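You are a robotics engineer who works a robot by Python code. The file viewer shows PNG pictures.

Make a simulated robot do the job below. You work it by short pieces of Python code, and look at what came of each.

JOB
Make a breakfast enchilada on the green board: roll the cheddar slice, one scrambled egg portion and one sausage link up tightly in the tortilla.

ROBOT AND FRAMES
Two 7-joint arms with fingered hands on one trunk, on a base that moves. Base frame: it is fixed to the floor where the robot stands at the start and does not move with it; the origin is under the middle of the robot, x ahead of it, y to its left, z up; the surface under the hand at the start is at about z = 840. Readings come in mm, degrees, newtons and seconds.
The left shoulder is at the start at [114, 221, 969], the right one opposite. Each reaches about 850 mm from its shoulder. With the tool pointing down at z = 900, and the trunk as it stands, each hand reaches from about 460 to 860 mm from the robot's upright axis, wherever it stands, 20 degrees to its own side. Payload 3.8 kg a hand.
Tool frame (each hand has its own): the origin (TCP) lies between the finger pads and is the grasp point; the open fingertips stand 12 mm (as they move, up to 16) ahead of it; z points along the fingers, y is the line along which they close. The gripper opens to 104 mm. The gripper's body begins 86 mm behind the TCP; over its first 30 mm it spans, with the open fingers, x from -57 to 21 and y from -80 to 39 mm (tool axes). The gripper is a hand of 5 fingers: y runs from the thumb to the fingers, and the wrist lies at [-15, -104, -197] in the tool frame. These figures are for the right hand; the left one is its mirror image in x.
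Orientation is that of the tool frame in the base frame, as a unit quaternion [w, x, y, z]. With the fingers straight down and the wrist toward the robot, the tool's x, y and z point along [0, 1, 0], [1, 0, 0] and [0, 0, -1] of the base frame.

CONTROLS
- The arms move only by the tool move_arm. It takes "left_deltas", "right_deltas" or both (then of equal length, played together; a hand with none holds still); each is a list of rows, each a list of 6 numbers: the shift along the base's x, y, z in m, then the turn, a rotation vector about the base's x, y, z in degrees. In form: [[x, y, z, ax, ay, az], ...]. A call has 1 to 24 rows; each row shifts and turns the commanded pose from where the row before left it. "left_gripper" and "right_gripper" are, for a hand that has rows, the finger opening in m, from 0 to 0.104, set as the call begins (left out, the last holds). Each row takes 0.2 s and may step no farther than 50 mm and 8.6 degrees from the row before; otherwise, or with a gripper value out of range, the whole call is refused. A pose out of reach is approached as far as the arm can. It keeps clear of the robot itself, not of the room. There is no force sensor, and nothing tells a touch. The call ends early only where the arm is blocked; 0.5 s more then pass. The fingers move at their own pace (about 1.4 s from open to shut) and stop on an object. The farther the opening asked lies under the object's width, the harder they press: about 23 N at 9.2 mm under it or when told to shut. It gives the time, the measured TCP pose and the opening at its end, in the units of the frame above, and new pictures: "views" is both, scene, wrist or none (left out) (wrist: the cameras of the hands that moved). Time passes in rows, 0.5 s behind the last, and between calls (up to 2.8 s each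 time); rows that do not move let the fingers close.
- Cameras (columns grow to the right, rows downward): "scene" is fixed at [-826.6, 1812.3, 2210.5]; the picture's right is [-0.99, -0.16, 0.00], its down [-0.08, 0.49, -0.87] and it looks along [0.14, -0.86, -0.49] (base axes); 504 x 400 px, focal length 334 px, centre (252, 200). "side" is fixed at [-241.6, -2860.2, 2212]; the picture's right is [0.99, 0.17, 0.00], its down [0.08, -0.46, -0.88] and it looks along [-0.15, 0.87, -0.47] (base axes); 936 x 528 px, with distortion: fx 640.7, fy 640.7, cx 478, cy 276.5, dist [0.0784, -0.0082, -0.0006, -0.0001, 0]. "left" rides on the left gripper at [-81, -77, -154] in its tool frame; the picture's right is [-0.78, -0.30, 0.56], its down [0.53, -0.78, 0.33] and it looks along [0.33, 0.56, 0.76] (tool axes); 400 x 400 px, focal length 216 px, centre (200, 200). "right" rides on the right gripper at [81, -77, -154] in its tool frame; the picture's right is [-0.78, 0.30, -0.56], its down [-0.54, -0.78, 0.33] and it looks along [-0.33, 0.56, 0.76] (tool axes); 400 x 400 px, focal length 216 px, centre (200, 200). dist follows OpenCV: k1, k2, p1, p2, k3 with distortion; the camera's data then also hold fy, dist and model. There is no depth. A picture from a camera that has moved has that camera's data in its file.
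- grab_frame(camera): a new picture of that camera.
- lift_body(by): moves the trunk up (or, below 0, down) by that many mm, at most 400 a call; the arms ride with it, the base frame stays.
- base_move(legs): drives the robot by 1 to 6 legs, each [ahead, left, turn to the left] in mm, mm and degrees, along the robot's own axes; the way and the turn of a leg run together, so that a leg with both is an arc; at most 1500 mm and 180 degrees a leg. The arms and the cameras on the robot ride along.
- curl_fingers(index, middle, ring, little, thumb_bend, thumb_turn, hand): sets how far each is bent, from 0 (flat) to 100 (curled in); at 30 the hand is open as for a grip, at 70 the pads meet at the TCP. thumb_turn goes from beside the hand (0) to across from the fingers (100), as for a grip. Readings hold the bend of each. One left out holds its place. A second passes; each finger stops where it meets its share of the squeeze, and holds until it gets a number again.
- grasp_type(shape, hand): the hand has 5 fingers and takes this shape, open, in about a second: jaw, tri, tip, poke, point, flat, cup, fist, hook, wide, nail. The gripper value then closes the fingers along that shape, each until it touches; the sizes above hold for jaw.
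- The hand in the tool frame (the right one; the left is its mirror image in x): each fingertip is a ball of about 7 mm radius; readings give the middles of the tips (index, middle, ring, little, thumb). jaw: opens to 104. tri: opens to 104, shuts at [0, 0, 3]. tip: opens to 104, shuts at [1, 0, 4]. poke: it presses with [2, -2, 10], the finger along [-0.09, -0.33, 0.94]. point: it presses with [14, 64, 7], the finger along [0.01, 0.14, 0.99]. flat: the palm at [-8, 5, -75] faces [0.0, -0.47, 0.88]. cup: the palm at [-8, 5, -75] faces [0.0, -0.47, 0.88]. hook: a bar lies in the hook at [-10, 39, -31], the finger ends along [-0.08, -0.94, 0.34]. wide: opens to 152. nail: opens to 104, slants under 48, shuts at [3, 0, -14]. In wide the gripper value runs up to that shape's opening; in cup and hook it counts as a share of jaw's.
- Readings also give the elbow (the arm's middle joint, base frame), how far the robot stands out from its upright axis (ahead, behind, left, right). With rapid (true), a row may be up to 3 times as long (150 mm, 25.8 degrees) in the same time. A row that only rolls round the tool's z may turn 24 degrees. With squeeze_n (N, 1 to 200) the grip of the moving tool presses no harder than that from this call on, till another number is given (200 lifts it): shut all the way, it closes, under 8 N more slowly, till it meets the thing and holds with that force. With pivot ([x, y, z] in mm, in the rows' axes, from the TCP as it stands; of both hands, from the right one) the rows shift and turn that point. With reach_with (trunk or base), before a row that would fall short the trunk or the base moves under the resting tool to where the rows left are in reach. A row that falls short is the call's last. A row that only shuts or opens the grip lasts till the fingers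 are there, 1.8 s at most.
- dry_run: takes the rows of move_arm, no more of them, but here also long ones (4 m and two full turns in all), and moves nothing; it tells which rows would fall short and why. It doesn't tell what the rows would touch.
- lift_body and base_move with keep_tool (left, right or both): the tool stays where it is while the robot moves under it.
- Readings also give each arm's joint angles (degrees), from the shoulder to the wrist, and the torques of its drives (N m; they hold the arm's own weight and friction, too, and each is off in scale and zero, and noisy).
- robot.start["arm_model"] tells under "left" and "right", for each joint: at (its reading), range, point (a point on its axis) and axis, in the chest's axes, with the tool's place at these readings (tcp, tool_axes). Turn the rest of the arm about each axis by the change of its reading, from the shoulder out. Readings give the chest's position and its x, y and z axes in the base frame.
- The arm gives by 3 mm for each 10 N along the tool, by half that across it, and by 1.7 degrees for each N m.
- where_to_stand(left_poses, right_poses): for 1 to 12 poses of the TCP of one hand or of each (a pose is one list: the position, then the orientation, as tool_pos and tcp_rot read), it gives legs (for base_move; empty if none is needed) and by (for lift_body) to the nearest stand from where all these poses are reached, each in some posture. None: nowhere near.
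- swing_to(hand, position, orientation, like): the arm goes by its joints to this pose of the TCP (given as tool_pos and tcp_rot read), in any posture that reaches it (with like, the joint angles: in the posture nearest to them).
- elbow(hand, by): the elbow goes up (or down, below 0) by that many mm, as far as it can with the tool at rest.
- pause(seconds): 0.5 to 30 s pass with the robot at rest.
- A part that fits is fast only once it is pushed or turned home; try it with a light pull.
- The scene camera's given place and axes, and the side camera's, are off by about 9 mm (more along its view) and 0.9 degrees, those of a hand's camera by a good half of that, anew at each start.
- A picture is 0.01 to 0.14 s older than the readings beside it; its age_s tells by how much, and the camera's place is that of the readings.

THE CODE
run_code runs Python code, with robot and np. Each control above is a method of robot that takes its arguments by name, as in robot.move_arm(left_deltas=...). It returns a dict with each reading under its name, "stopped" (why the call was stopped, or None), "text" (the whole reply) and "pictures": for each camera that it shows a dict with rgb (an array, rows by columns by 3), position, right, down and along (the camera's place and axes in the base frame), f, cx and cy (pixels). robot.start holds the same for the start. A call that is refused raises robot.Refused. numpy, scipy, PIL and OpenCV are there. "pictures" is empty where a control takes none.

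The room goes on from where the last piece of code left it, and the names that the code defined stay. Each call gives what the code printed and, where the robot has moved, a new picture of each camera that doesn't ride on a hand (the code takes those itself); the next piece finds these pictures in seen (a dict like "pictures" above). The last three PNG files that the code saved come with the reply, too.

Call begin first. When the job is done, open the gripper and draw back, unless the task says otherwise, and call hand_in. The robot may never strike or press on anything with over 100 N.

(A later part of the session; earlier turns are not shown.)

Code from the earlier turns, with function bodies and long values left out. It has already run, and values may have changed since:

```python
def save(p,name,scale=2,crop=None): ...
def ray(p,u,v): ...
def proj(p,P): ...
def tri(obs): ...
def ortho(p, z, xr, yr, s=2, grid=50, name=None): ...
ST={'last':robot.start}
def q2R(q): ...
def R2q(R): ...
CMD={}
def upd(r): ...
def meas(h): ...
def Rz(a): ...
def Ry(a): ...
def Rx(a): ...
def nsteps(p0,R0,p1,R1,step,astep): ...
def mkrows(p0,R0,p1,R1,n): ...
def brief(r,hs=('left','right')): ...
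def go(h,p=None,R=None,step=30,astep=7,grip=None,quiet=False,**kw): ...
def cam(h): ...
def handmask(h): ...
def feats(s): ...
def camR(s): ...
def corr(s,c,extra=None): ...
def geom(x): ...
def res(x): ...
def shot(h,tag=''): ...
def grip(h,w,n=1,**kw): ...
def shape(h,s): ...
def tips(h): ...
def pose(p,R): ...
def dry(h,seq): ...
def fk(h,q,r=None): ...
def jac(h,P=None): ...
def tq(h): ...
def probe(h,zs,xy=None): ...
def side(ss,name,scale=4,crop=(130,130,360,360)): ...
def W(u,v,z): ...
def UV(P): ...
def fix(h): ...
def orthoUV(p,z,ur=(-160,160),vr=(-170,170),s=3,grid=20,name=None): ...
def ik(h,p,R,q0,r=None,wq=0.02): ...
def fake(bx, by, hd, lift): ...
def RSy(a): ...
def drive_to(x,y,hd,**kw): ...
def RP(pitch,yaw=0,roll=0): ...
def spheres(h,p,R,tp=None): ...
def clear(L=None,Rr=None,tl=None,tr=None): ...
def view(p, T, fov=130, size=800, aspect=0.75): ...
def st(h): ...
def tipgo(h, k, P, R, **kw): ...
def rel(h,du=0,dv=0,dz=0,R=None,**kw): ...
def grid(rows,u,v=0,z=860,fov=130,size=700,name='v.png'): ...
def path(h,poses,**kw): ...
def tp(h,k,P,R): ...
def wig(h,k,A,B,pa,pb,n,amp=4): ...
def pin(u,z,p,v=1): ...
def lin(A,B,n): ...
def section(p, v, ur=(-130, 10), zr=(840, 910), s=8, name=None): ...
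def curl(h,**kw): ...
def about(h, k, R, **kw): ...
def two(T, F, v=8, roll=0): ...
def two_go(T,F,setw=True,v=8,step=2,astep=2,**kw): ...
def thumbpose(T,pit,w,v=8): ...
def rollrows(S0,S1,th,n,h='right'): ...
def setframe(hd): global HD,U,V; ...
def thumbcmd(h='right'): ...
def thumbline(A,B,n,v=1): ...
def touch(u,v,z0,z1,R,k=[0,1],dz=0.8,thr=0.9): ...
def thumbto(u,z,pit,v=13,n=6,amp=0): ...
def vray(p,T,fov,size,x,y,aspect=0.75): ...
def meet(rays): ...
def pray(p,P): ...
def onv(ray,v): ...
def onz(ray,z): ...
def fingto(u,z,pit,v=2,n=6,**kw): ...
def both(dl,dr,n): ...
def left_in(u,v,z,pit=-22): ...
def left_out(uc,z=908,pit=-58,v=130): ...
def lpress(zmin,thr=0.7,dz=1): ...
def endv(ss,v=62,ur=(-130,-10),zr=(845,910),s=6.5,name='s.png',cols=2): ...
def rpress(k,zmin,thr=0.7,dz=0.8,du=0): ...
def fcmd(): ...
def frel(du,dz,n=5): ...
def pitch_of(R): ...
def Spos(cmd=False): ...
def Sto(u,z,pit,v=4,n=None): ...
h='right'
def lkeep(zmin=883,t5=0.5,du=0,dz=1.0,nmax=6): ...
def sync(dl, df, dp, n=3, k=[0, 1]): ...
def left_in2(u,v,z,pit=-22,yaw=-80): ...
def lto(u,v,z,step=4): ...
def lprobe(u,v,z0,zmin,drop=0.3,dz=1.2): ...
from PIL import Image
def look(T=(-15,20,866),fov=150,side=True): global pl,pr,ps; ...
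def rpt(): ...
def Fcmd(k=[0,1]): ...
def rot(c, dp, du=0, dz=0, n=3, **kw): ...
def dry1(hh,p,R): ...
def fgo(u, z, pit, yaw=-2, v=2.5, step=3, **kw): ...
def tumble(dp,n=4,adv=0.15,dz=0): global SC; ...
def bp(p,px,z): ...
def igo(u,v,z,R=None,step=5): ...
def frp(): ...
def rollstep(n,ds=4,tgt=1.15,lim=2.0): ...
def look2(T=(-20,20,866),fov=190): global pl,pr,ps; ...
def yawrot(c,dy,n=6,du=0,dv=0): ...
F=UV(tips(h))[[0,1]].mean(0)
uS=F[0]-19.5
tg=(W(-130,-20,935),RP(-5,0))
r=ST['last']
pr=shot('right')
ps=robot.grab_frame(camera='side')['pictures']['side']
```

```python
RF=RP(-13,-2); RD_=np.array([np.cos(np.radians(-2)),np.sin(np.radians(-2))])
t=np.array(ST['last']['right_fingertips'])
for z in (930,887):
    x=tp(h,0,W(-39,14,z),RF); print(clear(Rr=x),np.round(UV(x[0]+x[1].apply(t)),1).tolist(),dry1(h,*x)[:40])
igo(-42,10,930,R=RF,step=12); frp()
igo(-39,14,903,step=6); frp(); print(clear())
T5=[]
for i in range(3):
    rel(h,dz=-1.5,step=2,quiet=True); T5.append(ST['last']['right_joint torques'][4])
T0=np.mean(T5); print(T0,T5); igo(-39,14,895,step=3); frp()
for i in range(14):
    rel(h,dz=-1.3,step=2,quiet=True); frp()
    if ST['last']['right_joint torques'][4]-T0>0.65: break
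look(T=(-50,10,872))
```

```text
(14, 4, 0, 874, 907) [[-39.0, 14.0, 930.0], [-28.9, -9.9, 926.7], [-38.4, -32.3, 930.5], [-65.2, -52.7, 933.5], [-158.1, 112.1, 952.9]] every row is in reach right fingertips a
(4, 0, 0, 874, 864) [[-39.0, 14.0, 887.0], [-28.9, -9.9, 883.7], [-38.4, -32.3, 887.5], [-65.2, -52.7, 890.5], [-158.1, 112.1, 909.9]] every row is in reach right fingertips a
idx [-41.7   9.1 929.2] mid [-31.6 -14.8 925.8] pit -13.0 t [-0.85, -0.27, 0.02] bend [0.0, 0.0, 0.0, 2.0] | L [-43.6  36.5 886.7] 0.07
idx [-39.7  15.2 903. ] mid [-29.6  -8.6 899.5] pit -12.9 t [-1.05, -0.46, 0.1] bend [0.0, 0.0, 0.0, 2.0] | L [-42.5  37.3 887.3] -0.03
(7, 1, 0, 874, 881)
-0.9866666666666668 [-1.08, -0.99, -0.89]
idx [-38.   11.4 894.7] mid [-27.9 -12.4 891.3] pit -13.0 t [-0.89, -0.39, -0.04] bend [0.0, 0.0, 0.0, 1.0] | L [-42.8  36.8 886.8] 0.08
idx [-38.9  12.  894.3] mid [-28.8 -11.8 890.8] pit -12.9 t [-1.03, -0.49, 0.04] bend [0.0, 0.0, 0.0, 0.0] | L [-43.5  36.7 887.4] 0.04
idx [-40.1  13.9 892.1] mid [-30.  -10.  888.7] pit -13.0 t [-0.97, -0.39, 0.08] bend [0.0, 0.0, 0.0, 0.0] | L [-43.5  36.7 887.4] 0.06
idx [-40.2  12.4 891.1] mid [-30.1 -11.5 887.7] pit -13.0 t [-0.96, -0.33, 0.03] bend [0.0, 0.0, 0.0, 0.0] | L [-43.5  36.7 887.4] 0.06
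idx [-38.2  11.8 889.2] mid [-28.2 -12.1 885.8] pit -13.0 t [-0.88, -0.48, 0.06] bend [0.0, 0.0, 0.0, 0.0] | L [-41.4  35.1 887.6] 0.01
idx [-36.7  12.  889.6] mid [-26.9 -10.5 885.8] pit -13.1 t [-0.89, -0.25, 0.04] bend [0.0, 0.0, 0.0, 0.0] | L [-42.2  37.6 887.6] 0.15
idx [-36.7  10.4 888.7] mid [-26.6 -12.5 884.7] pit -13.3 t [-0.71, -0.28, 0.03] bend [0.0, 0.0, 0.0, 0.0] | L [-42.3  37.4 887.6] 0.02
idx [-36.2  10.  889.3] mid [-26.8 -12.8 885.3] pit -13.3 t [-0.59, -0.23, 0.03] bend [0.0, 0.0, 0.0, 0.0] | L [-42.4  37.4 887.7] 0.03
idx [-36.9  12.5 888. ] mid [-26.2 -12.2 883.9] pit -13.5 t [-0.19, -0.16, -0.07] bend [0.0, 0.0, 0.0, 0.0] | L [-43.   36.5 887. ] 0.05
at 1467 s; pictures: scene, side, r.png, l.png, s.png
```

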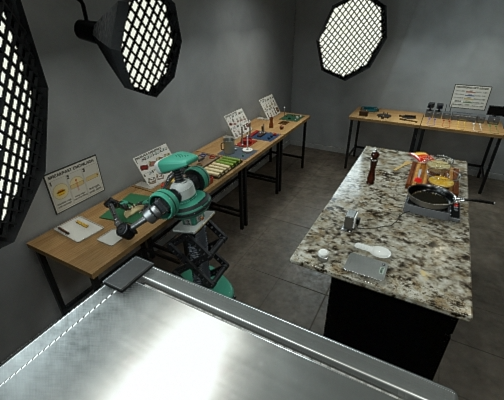

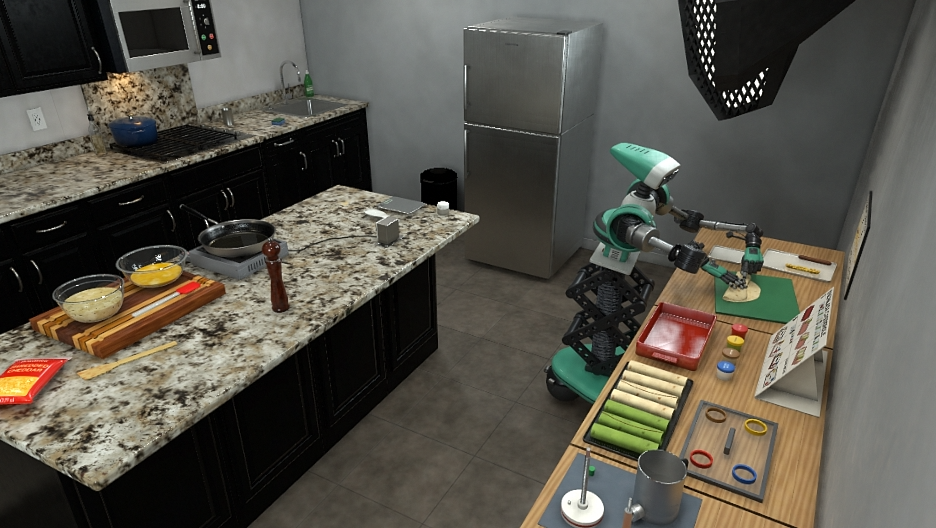

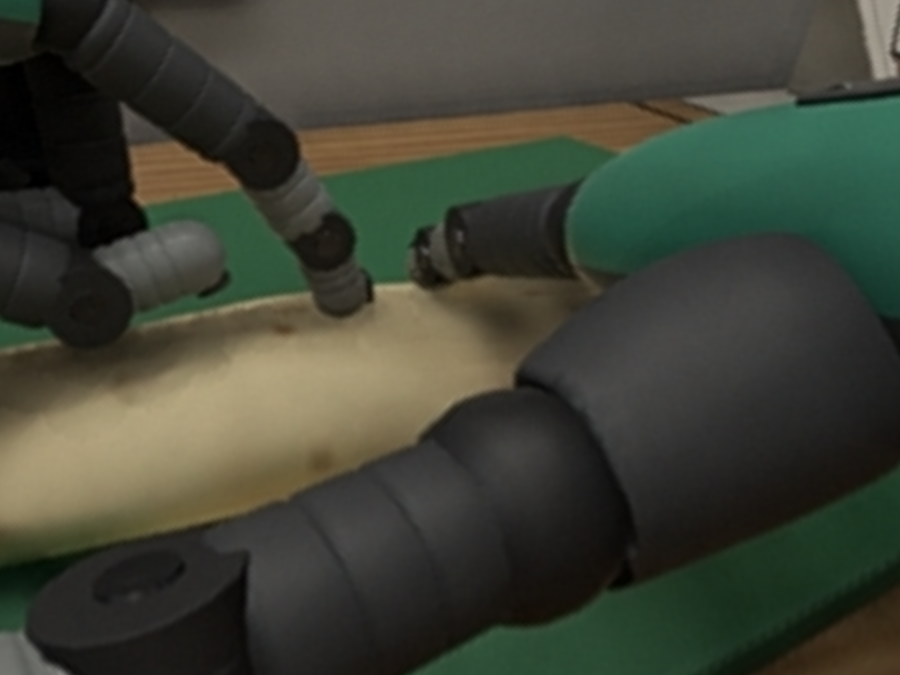

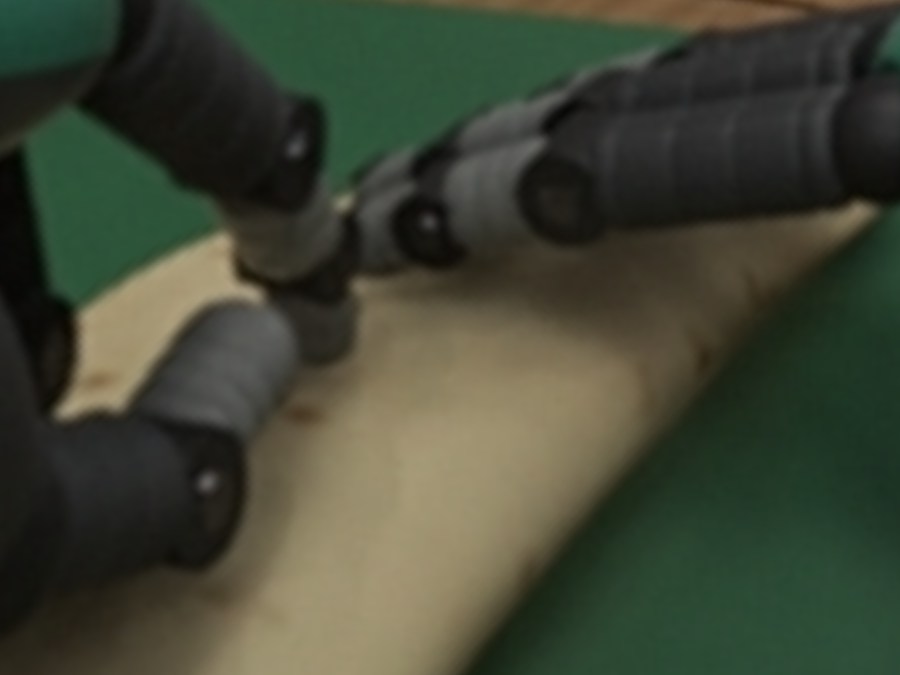

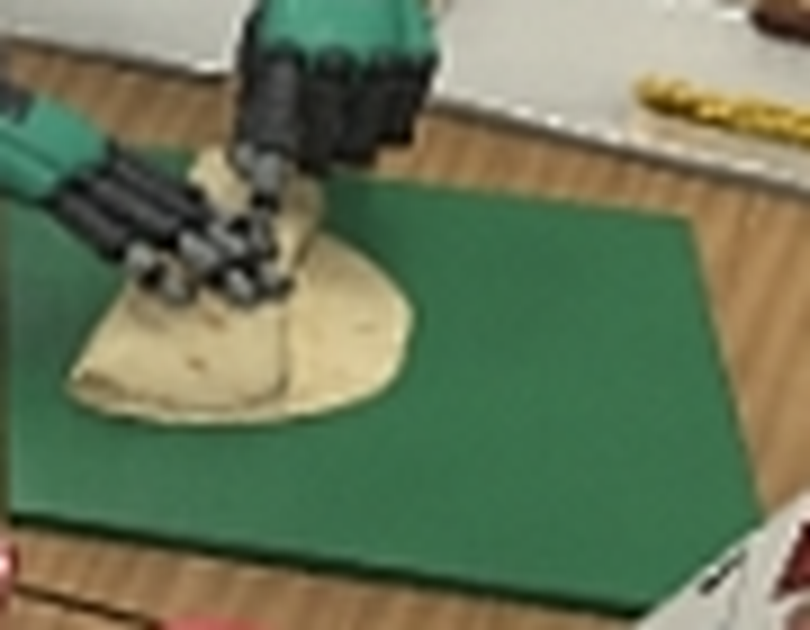

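```python
RF=RP(-13,-2,-2)
P=Fcmd(1); go(h,*tp(h,1,W(P[0],P[1],P[2]-0.3),RF),quiet=True); frp()
rel('left',dz=8,step=2,quiet=True); frp()
lto(-35,55,912,step=7); print(clear())
lto(95,75,910,step=15); frp()
def rollstep(n,ds=4,tgt=1.1,lim=2.0,ff=-0.17):
    for i in range(n):
        d=ST['last']['right_joint torques'][4]-T0
        dz=float(np.clip(0.5*(d-tgt)/0.22,-lim,lim))+ff*ds
        rel(h,du=ds*RD_[0],dv=ds*RD_[1],dz=dz,step=2.5,quiet=True)
        r=ST['last']; q=r['right_joint torques']
        print(np.round(UV(tips(h))[0],1),'cmdz',round(Fcmd(0)[2],1),'d5',round(q[4]-T0,2),q[5:],round(pitch_of(meas(h)[1]),1))
        if r['stopped'] or q[4]-T0>4 or UV(tips(h))[:4,2].min()<862: break
pl=shot('left'); A0=orthoUV(pl,856,ur=(-110,90),vr=(-150,170),s=2.8,name='b.png')
rollstep(5)
look2(T=(-25,15,866))
Image.fromarray(np.vstack([A0[60:],orthoUV(pl,856,ur=(-110,90),vr=(-150,170),s=2.8)[60:]])).save('a.png')
```

```text
idx [-37.3  11.5 888.2] mid [-26.8 -11.9 884.5] pit -13.6 t [-0.28, 0.13, -0.05] bend [0.0, 0.0, 0.0, 0.0] | L [-41.4  37.6 887. ] 0.12
idx [-37.1  11.6 888.2] mid [-26.6 -11.8 884.5] pit -13.6 t [-0.26, 0.18, -0.06] bend [0.0, 0.0, 0.0, 0.0] | L [-42.4  38.5 893.1] 0.8
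(27, 0, 1, 901, 861)
idx [-37.1  11.7 888. ] mid [-26.7 -11.7 884.3] pit -13.6 t [-0.17, 0.14, -0.06] bend [0.0, 0.0, 0.0, 0.0] | L [ 93.6  75.  910.7] 1.03
[-34.1  12.3 886.5] cmdz 884.5 d5 0.75 [0.25, -0.06] -13.6
[-30.7  11.2 886.1] cmdz 883.0 d5 0.91 [0.12, -0.08] -13.7
[-25.9  12.2 886.9] cmdz 883.1 d5 0.95 [0.16, -0.08] -13.6
[-21.3  12.  882.1] cmdz 881.0 d5 0.82 [-0.02, -0.02] -13.3
[-17.1  11.  880.5] cmdz 879.7 d5 0.76 [-0.09, 0.0] -13.4
at 1477 s; pictures: scene, side, l.png, s.png, a.png
```

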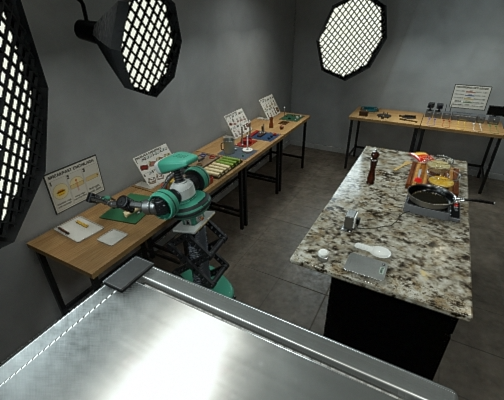

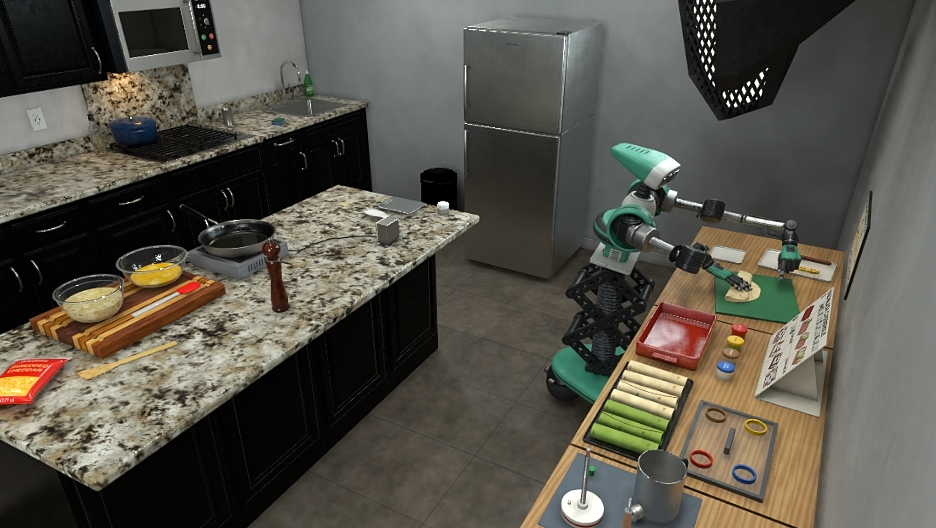

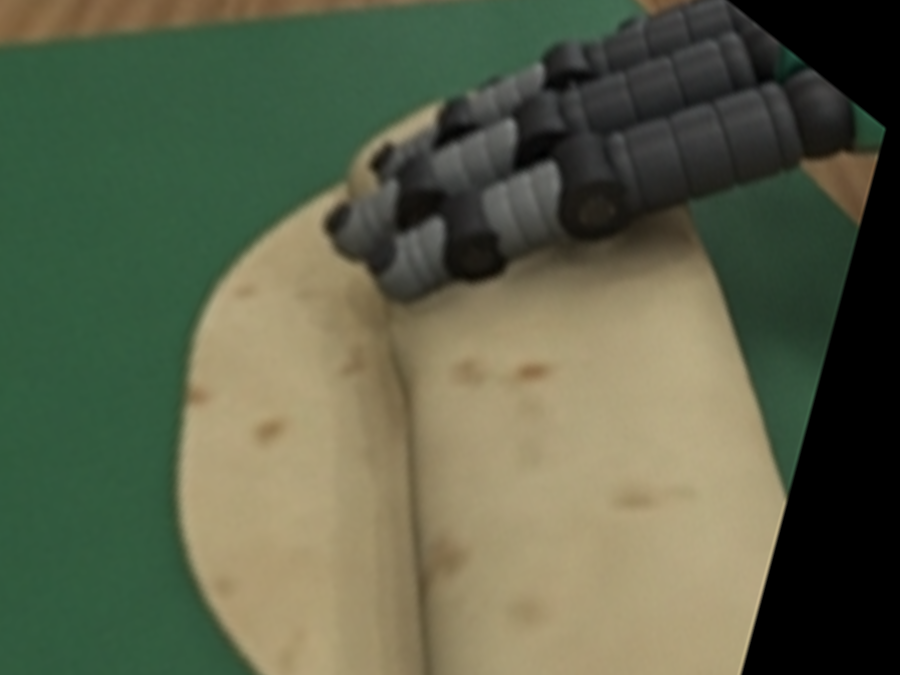

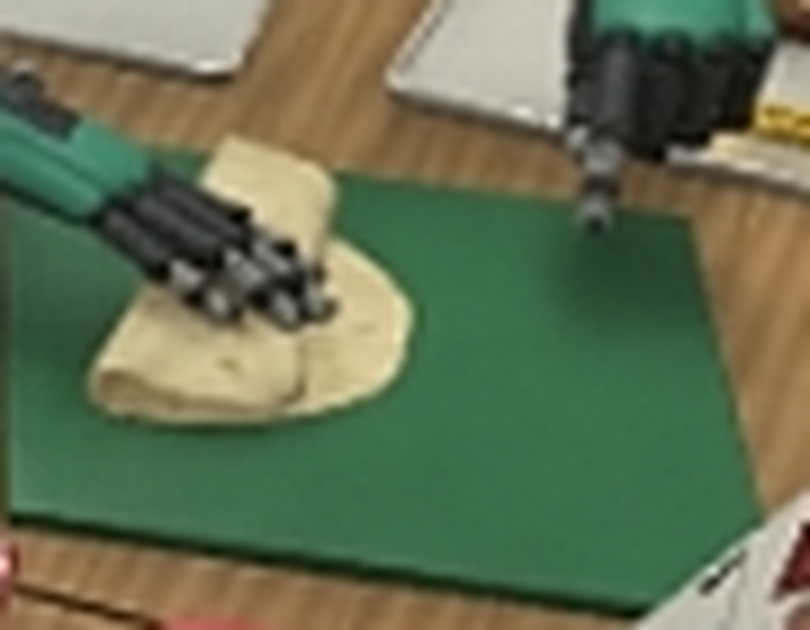

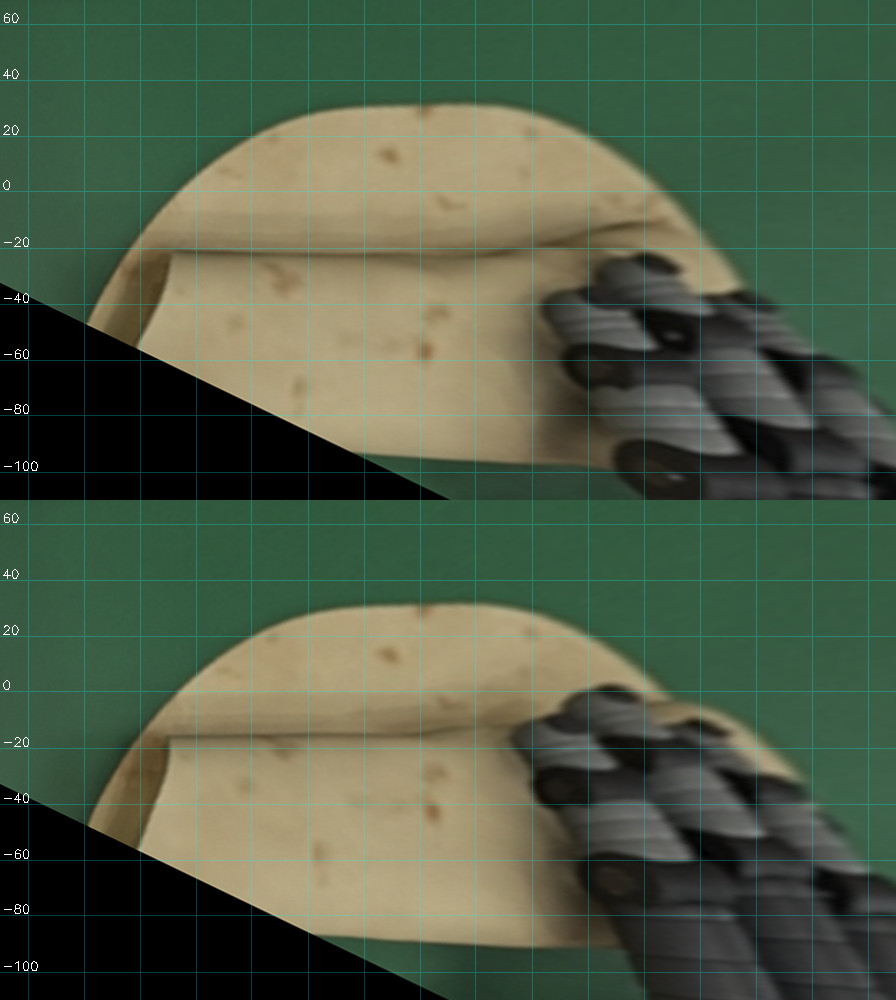

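```python
def cmp2(T):
    global A0
    A0=orthoUV(pl,856,ur=(-110,90),vr=(-150,170),s=2.8)
    look2(T=T)
    Image.fromarray(np.vstack([A0[60:],orthoUV(pl,856,ur=(-110,90),vr=(-150,170),s=2.8)[60:]])).save('a.png')
rollstep(5,tgt=1.1,ff=-0.15)
cmp2((-20,15,866))
```

```text
[-12.9  11.2 879.8] cmdz 878.3 d5 0.95 [0.1, 0.05] -13.6
[ -8.7  10.5 878.7] cmdz 877.3 d5 0.92 [-0.04, -0.04] -13.5
[ -3.4  11.3 877.6] cmdz 876.9 d5 1.02 [0.09, -0.06] -13.5
[-8.000e-01  1.140e+01  8.761e+02] cmdz 875.0 d5 0.73 [-0.04, -0.03] -13.4
[  3.6  10.7 875. ] cmdz 873.5 d5 0.75 [0.0, -0.03] -13.5
at 1481 s; pictures: scene, side, l.png, s.png, a.png
```

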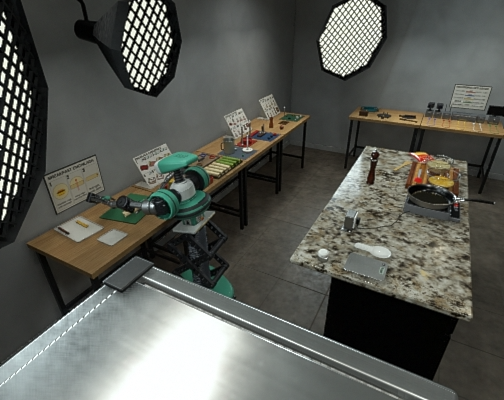

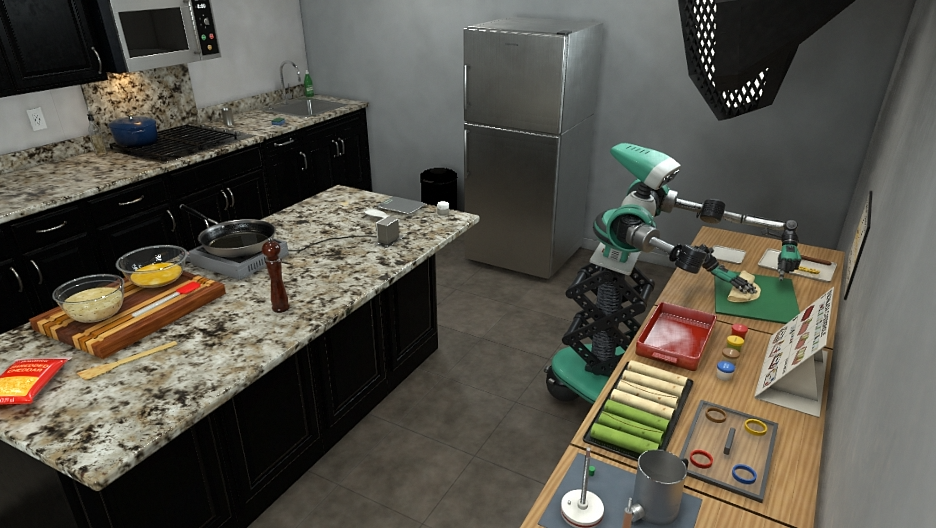

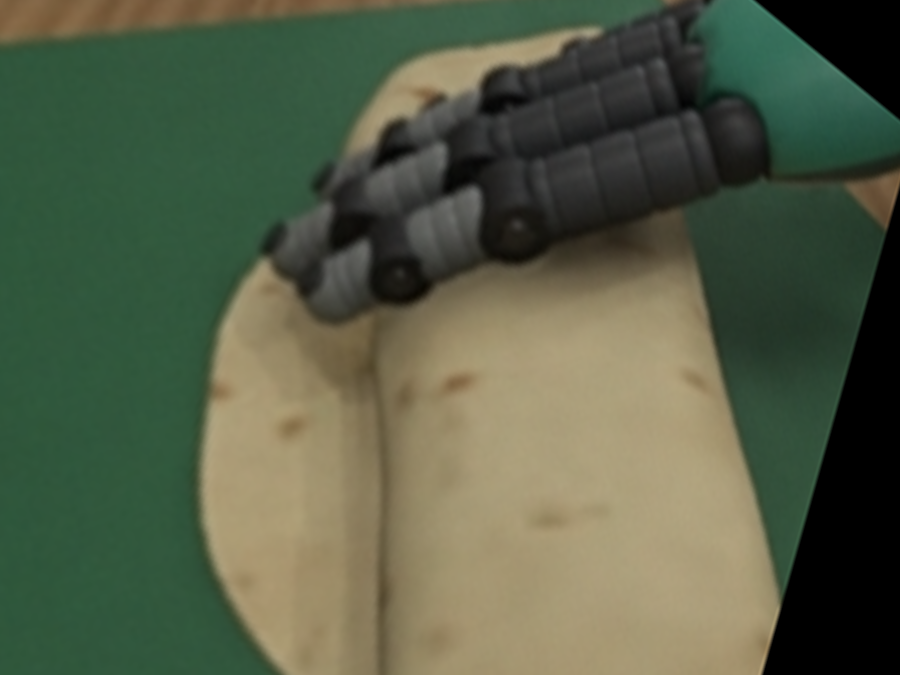

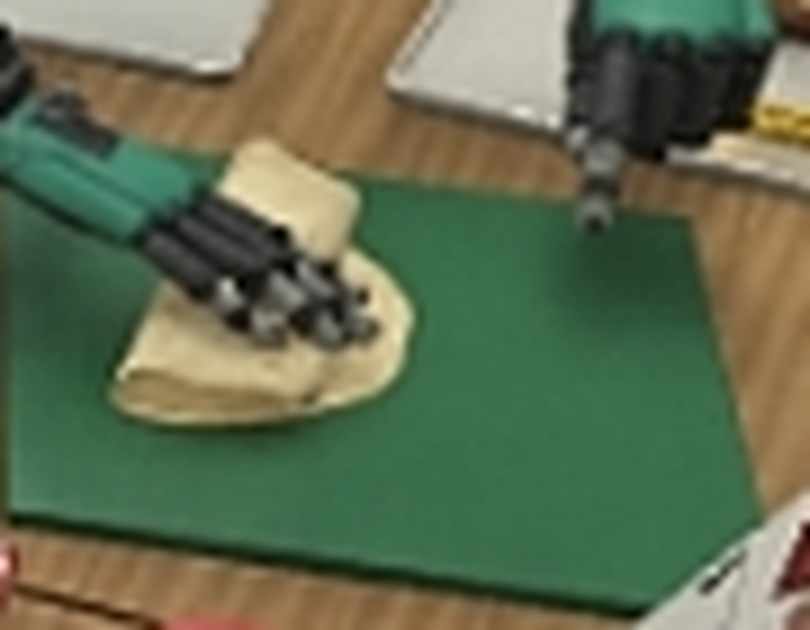

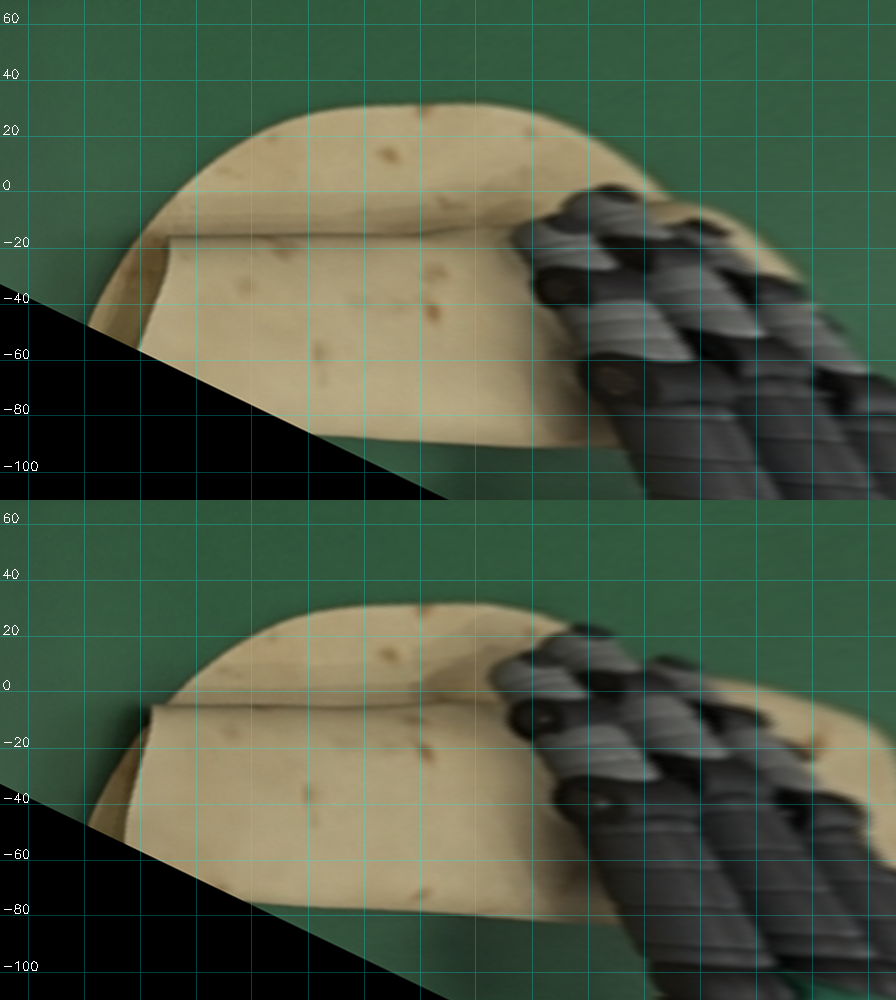

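```python
rollstep(6,tgt=1.0,ff=-0.13)
print(np.round(UV(tips(h)),1).tolist())
cmp2((-10,15,866))
```

```text
[  7.   11.5 874.1] cmdz 871.5 d5 0.5 [-0.09, -0.05] -13.2
[  9.9   9.3 871.9] cmdz 869.8 d5 0.59 [-0.1, -0.02] -13.3
[ 13.7   9.3 871.3] cmdz 868.4 d5 0.78 [-0.06, -0.03] -13.4
[ 18.8  10.1 869.6] cmdz 867.4 d5 1.02 [0.0, -0.01] -13.5
[ 23.   10.2 869.3] cmdz 866.9 d5 0.97 [0.2, -0.04] -13.3
[ 27.7  10.4 867.6] cmdz 866.3 d5 0.88 [0.04, 0.04] -13.2
[[27.7, 10.4, 867.6], [36.9, -13.2, 864.2], [26.8, -33.2, 867.2], [3.3, -56.1, 875.6], [-122.4, 112.6, 895.0]]
at 1486 s; pictures: scene, side, l.png, s.png, a.png
```

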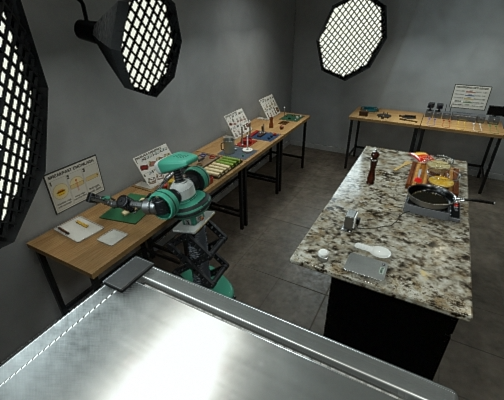

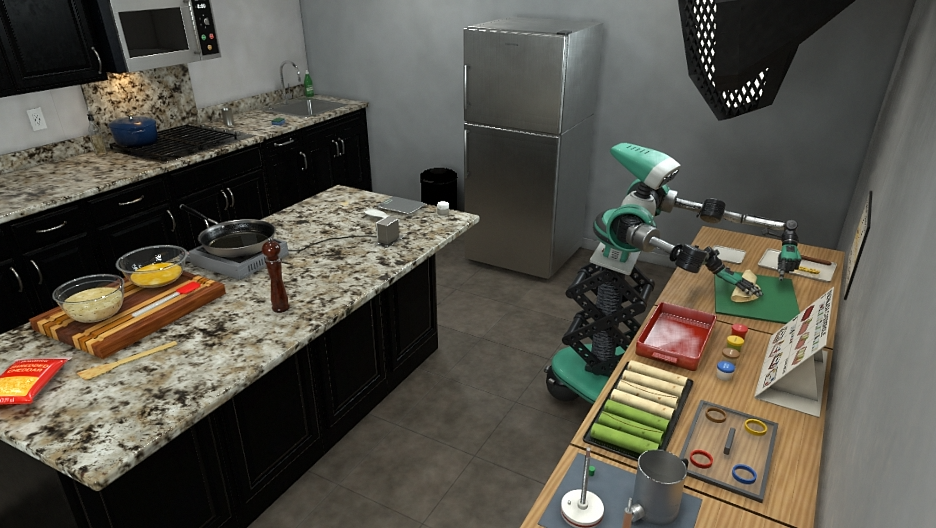

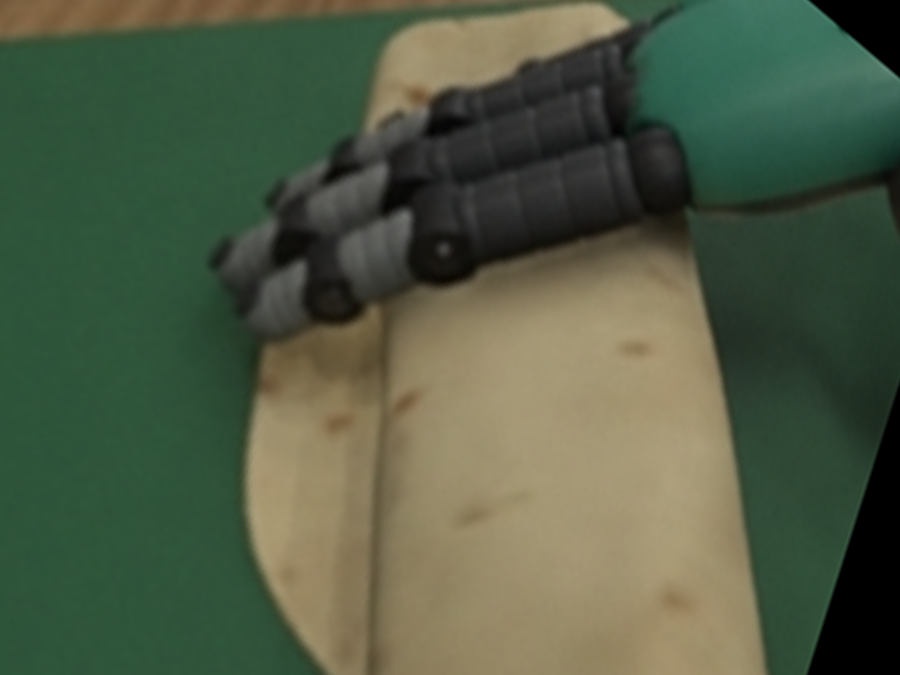

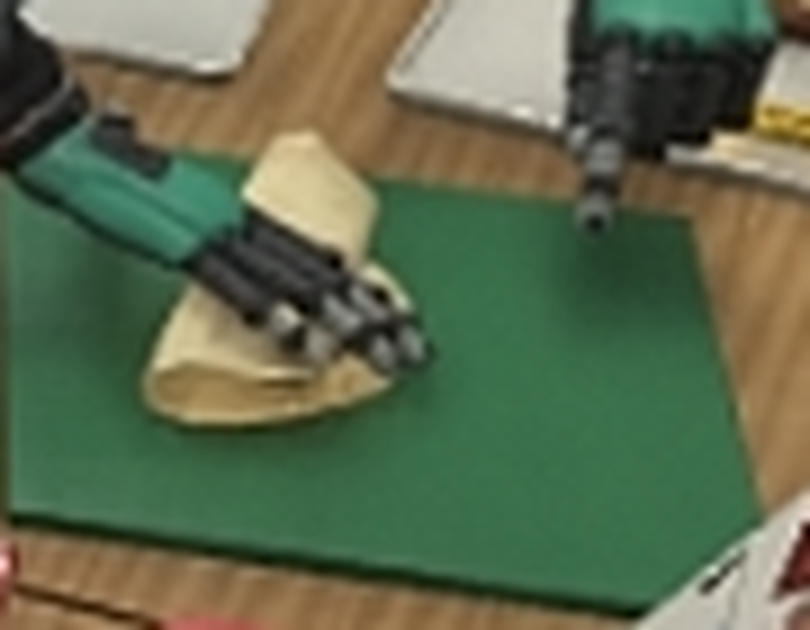

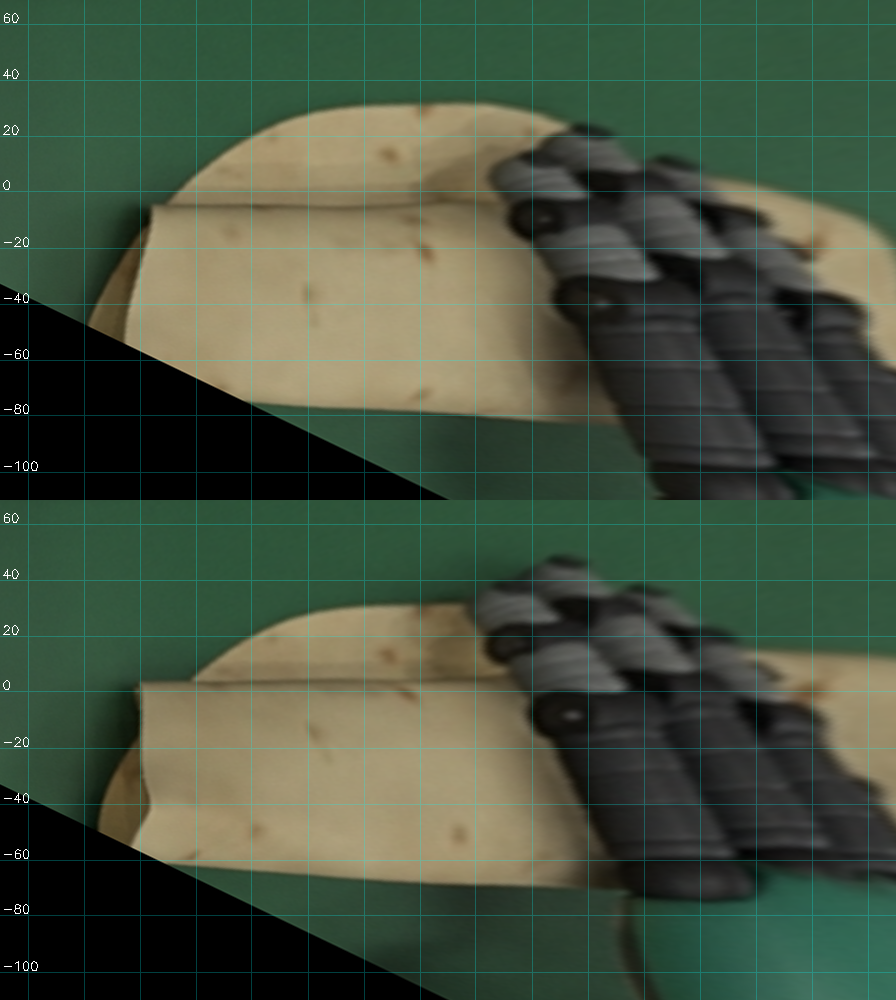

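```python
Rl=CMD['left'][1]
for P in ((25,65,912),(-7,48,908),(-7,38,900),(-7,38,887)):
    print(P,clear(L=tp('left',0,W(*P),Rl)))
lto(25,65,912,step=12); lto(-7,48,908,step=8); frp()
P=lprobe(-7,38,898,880,drop=0.5,dz=1.5)
frp()
look(T=(-25,10,872))
```

```text
(25, 65, 912) (44, 0, 4, 902, 843)
(-7, 48, 908) (21, 0, 4, 898, 843)
(-7, 38, 900) (8, 0, 4, 890, 843)
(-7, 38, 887) (6, 0, 4, 877, 843)
idx [ 27.4  10.4 867.6] mid [ 36.7 -13.1 864.2] pit -13.2 t [-0.05, 0.09, -0.05] bend [0.0, 0.0, 0.0, 0.0] | L [-10.3  49.6 905. ] 0.9
-7 [(-7.1, 895.9, 0.0), (-7.3, 894.2, -0.09), (-7.4, 893.1, -0.06), (-7.0, 892.1, -0.08), (-6.6, 890.7, 0.01), (-6.2, 889.7, -0.08), (-7.3, 887.5, -0.06), (-4.8, 886.4, -0.02), (-4.7, 885.1, 0.09), (-5.0, 883.1, 0.18), (-4.9, 882.7, 0.38), (-4.5, 884.1, 0.57)]
idx [ 27.6  10.7 867.3] mid [ 37.  -12.8 864. ] pit -13.2 t [0.01, -0.01, 0.01] bend [0.0, 0.0, 0.0, 0.0] | L [ -4.5  37.3 884.1] 0.14
at 1497 s; pictures: scene, side, r.png, l.png, s.png
```

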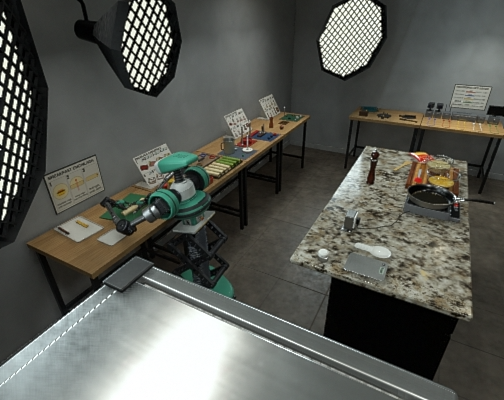

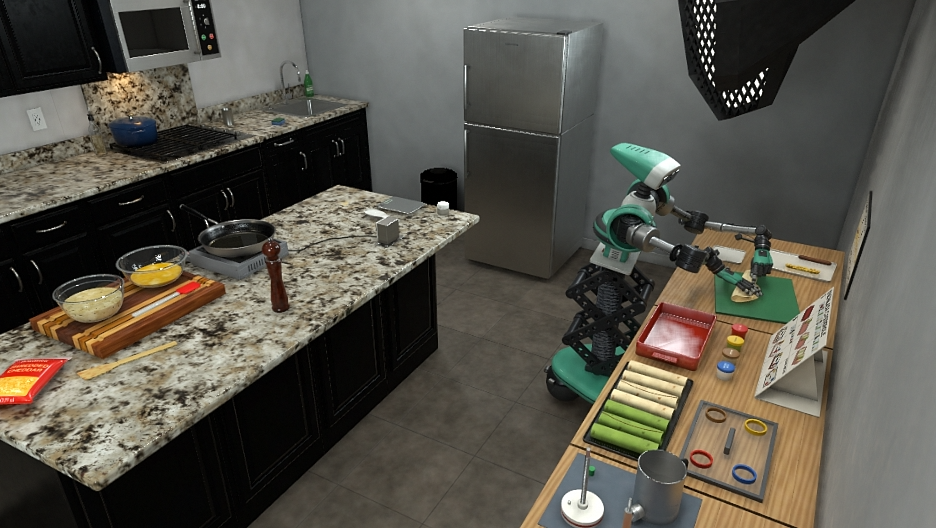

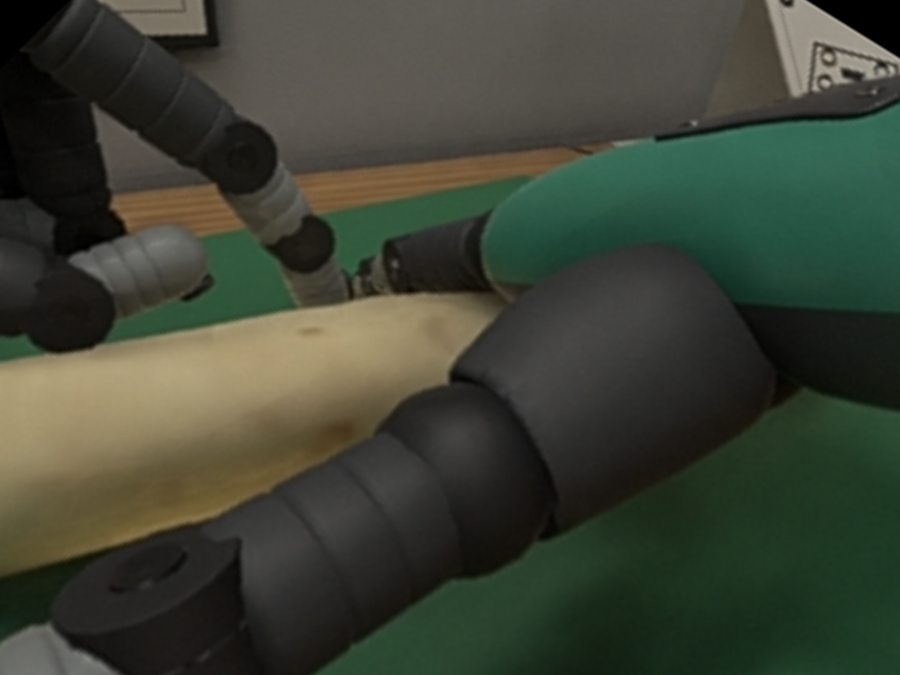

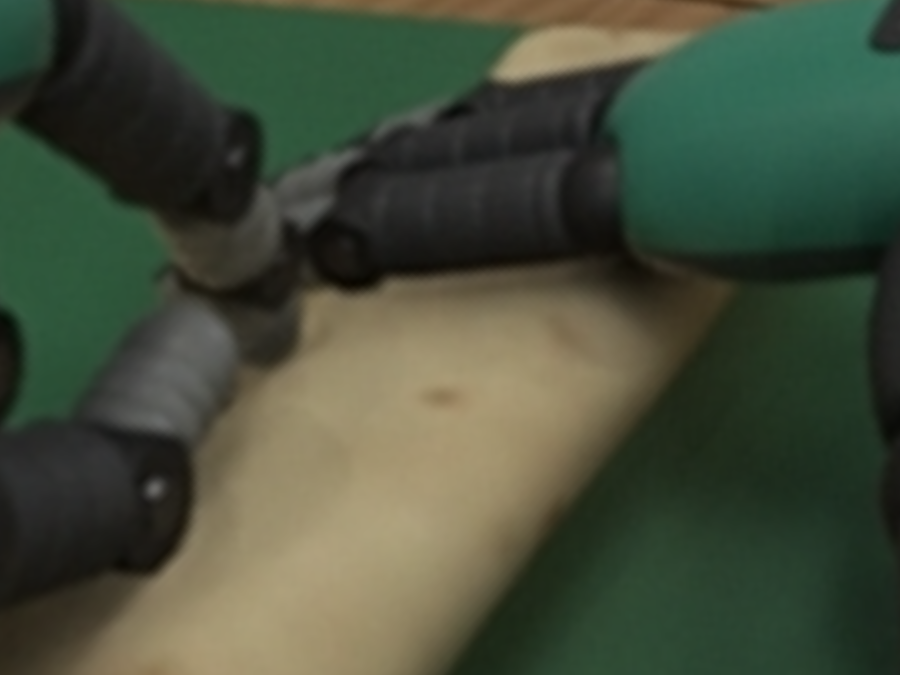

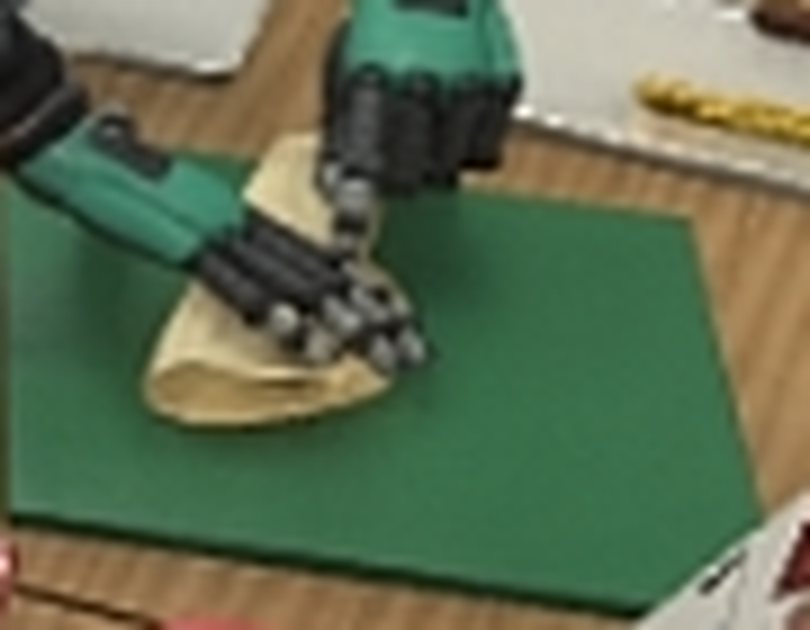

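```python
import inspect
rpt()
```

```text
R [[27.6, 10.7, 867.3], [37.0, -12.8, 864.0], [-122.8, 112.3, 894.8]] -13.2 11.36 [1.07, 0.01, -0.01, 0.01] 0.0 0.0 0.0 | L [ -4.5  37.3 884.1] 0.14
at 1497 s; pictures: none, as the robot has not moved
```

```python
look(T=(-15,20,870),fov=150)
print(T0)
```

```text
-0.9866666666666668
at 1497 s; pictures: r.png, l.png, s.png
```

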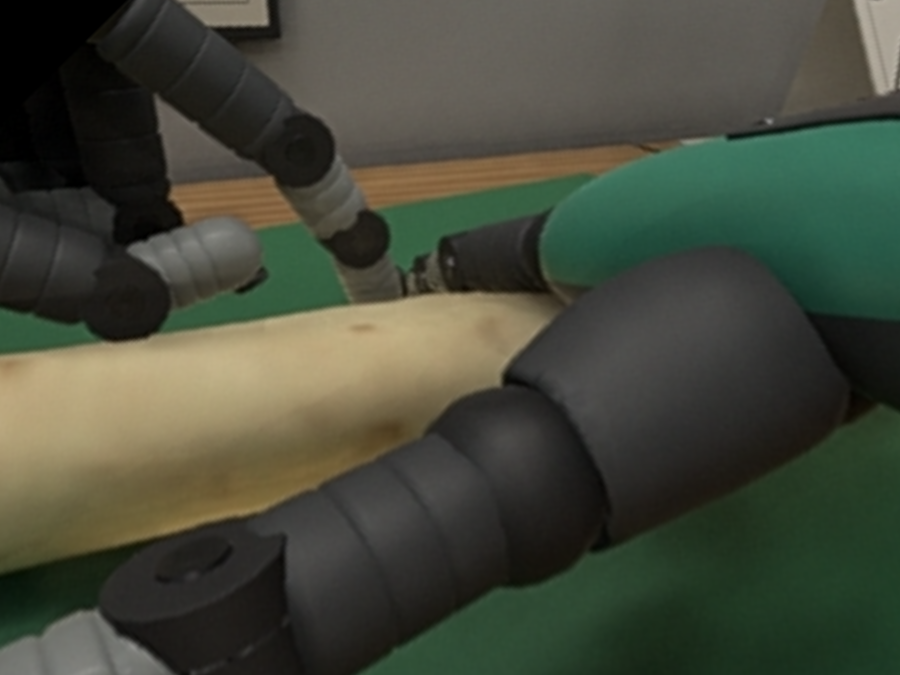

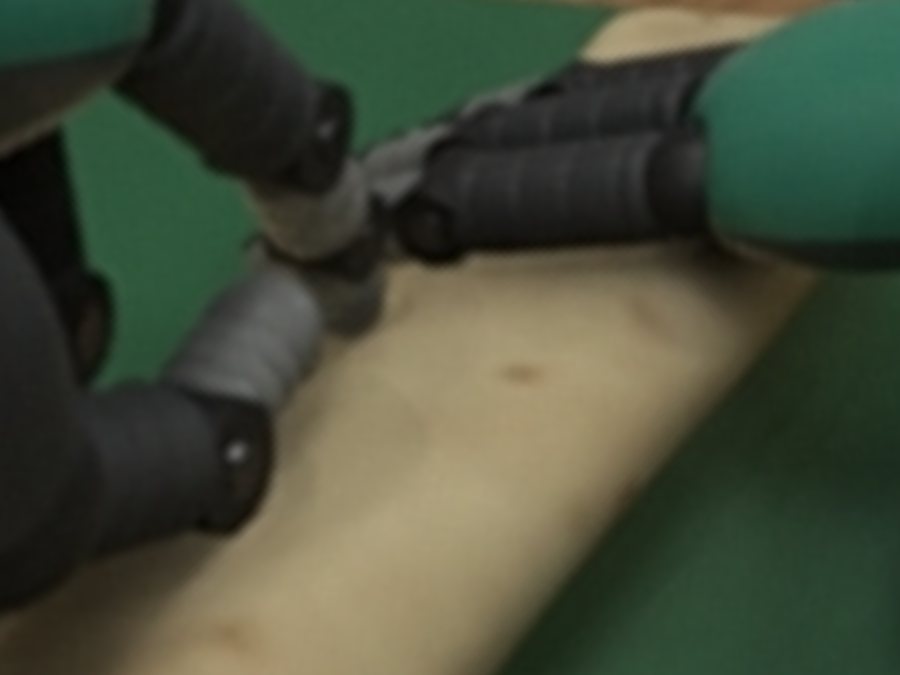

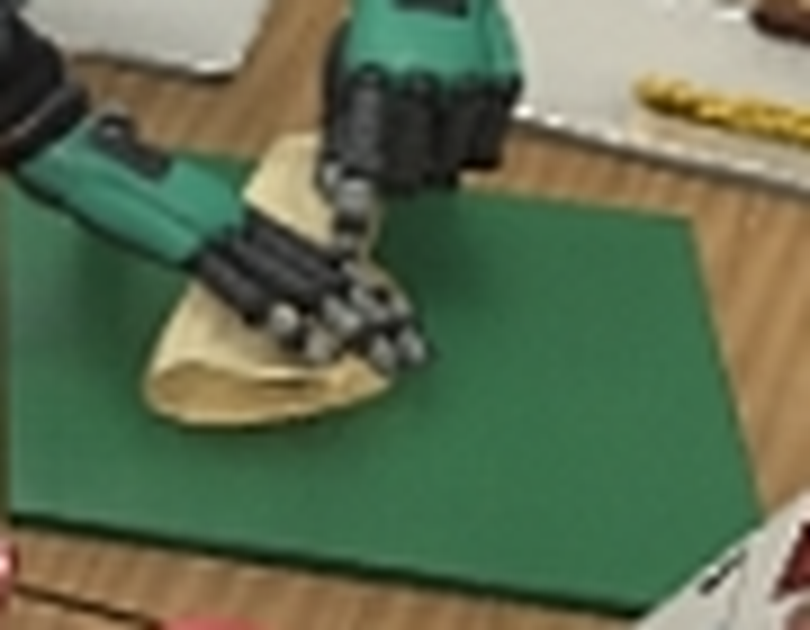

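```python
rel('left',dz=10,step=3,quiet=True); rpt()
lprobe(-13,39,895,876,drop=0.45); rpt()
```

```text
R [[27.4, 10.6, 867.6], [36.7, -13.0, 864.3], [-122.7, 112.9, 894.7]] -13.3 11.37 [1.01, -0.14, 0.01, -0.01] 0.0 0.0 0.0 | L [ -6.6  40.5 888. ] 0.81
-13 [(-11.4, 895.0, 0.05), (-12.8, 893.8, 0.02), (-11.6, 892.2, 0.0), (-13.3, 891.8, -0.01), (-12.9, 889.5, -0.02), (-11.7, 889.7, -0.02), (-10.5, 888.6, -0.06), (-12.3, 889.0, 0.1), (-12.4, 888.9, 0.12), (-10.7, 887.1, 0.35), (-10.5, 887.7, 0.59)]
R [[27.8, 10.4, 867.1], [37.0, -13.1, 863.8], [-122.2, 112.6, 894.9]] -13.1 11.8 [1.18, -0.04, -0.03, 0.0] 0.0 0.0 0.0 | L [-10.5  36.2 887.7] 0.16
at 1505 s; pictures: scene, side
```

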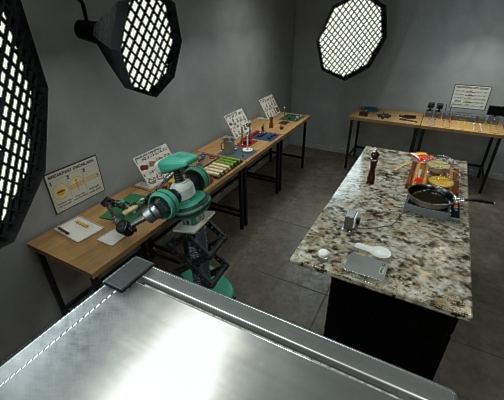

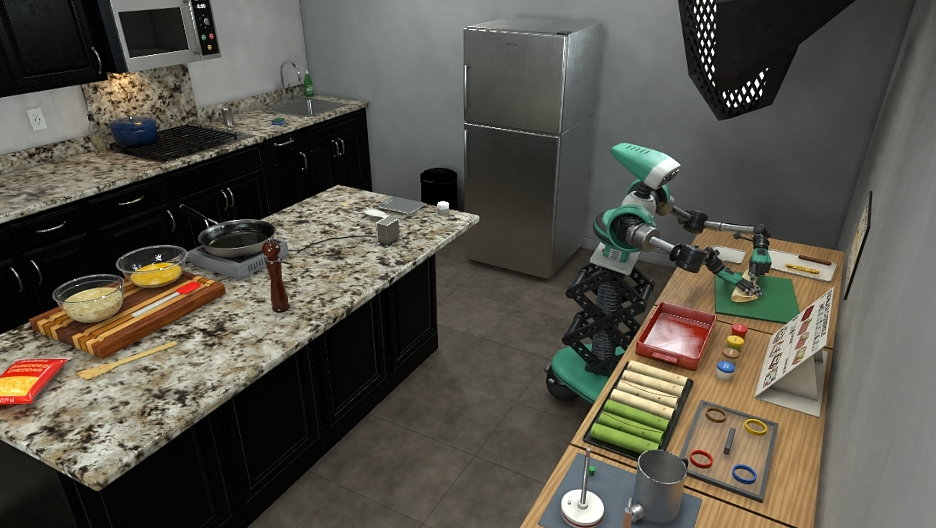

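```python
rel(h,dz=6,step=2,quiet=True); rpt()
rel(h,dz=14,step=3,quiet=True); rpt()
look(T=(-15,20,870),fov=150)
```

```text
R [[26.3, 10.0, 870.5], [36.4, -13.7, 868.0], [-122.8, 111.8, 900.0]] -12.8 13.35 [0.66, -0.9, -0.28, 0.02] 0.0 0.0 0.0 | L [-11.3  36.2 886.8] 0.03
R [[25.2, 10.6, 884.1], [35.3, -13.1, 881.6], [-124.0, 112.4, 913.6]] -12.8 13.64 [0.52, -0.84, -0.37, 0.02] 0.0 0.0 0.0 | L [-11.7  36.2 886.5] -0.04
at 1507 s; pictures: scene, side, r.png, l.png, s.png
```

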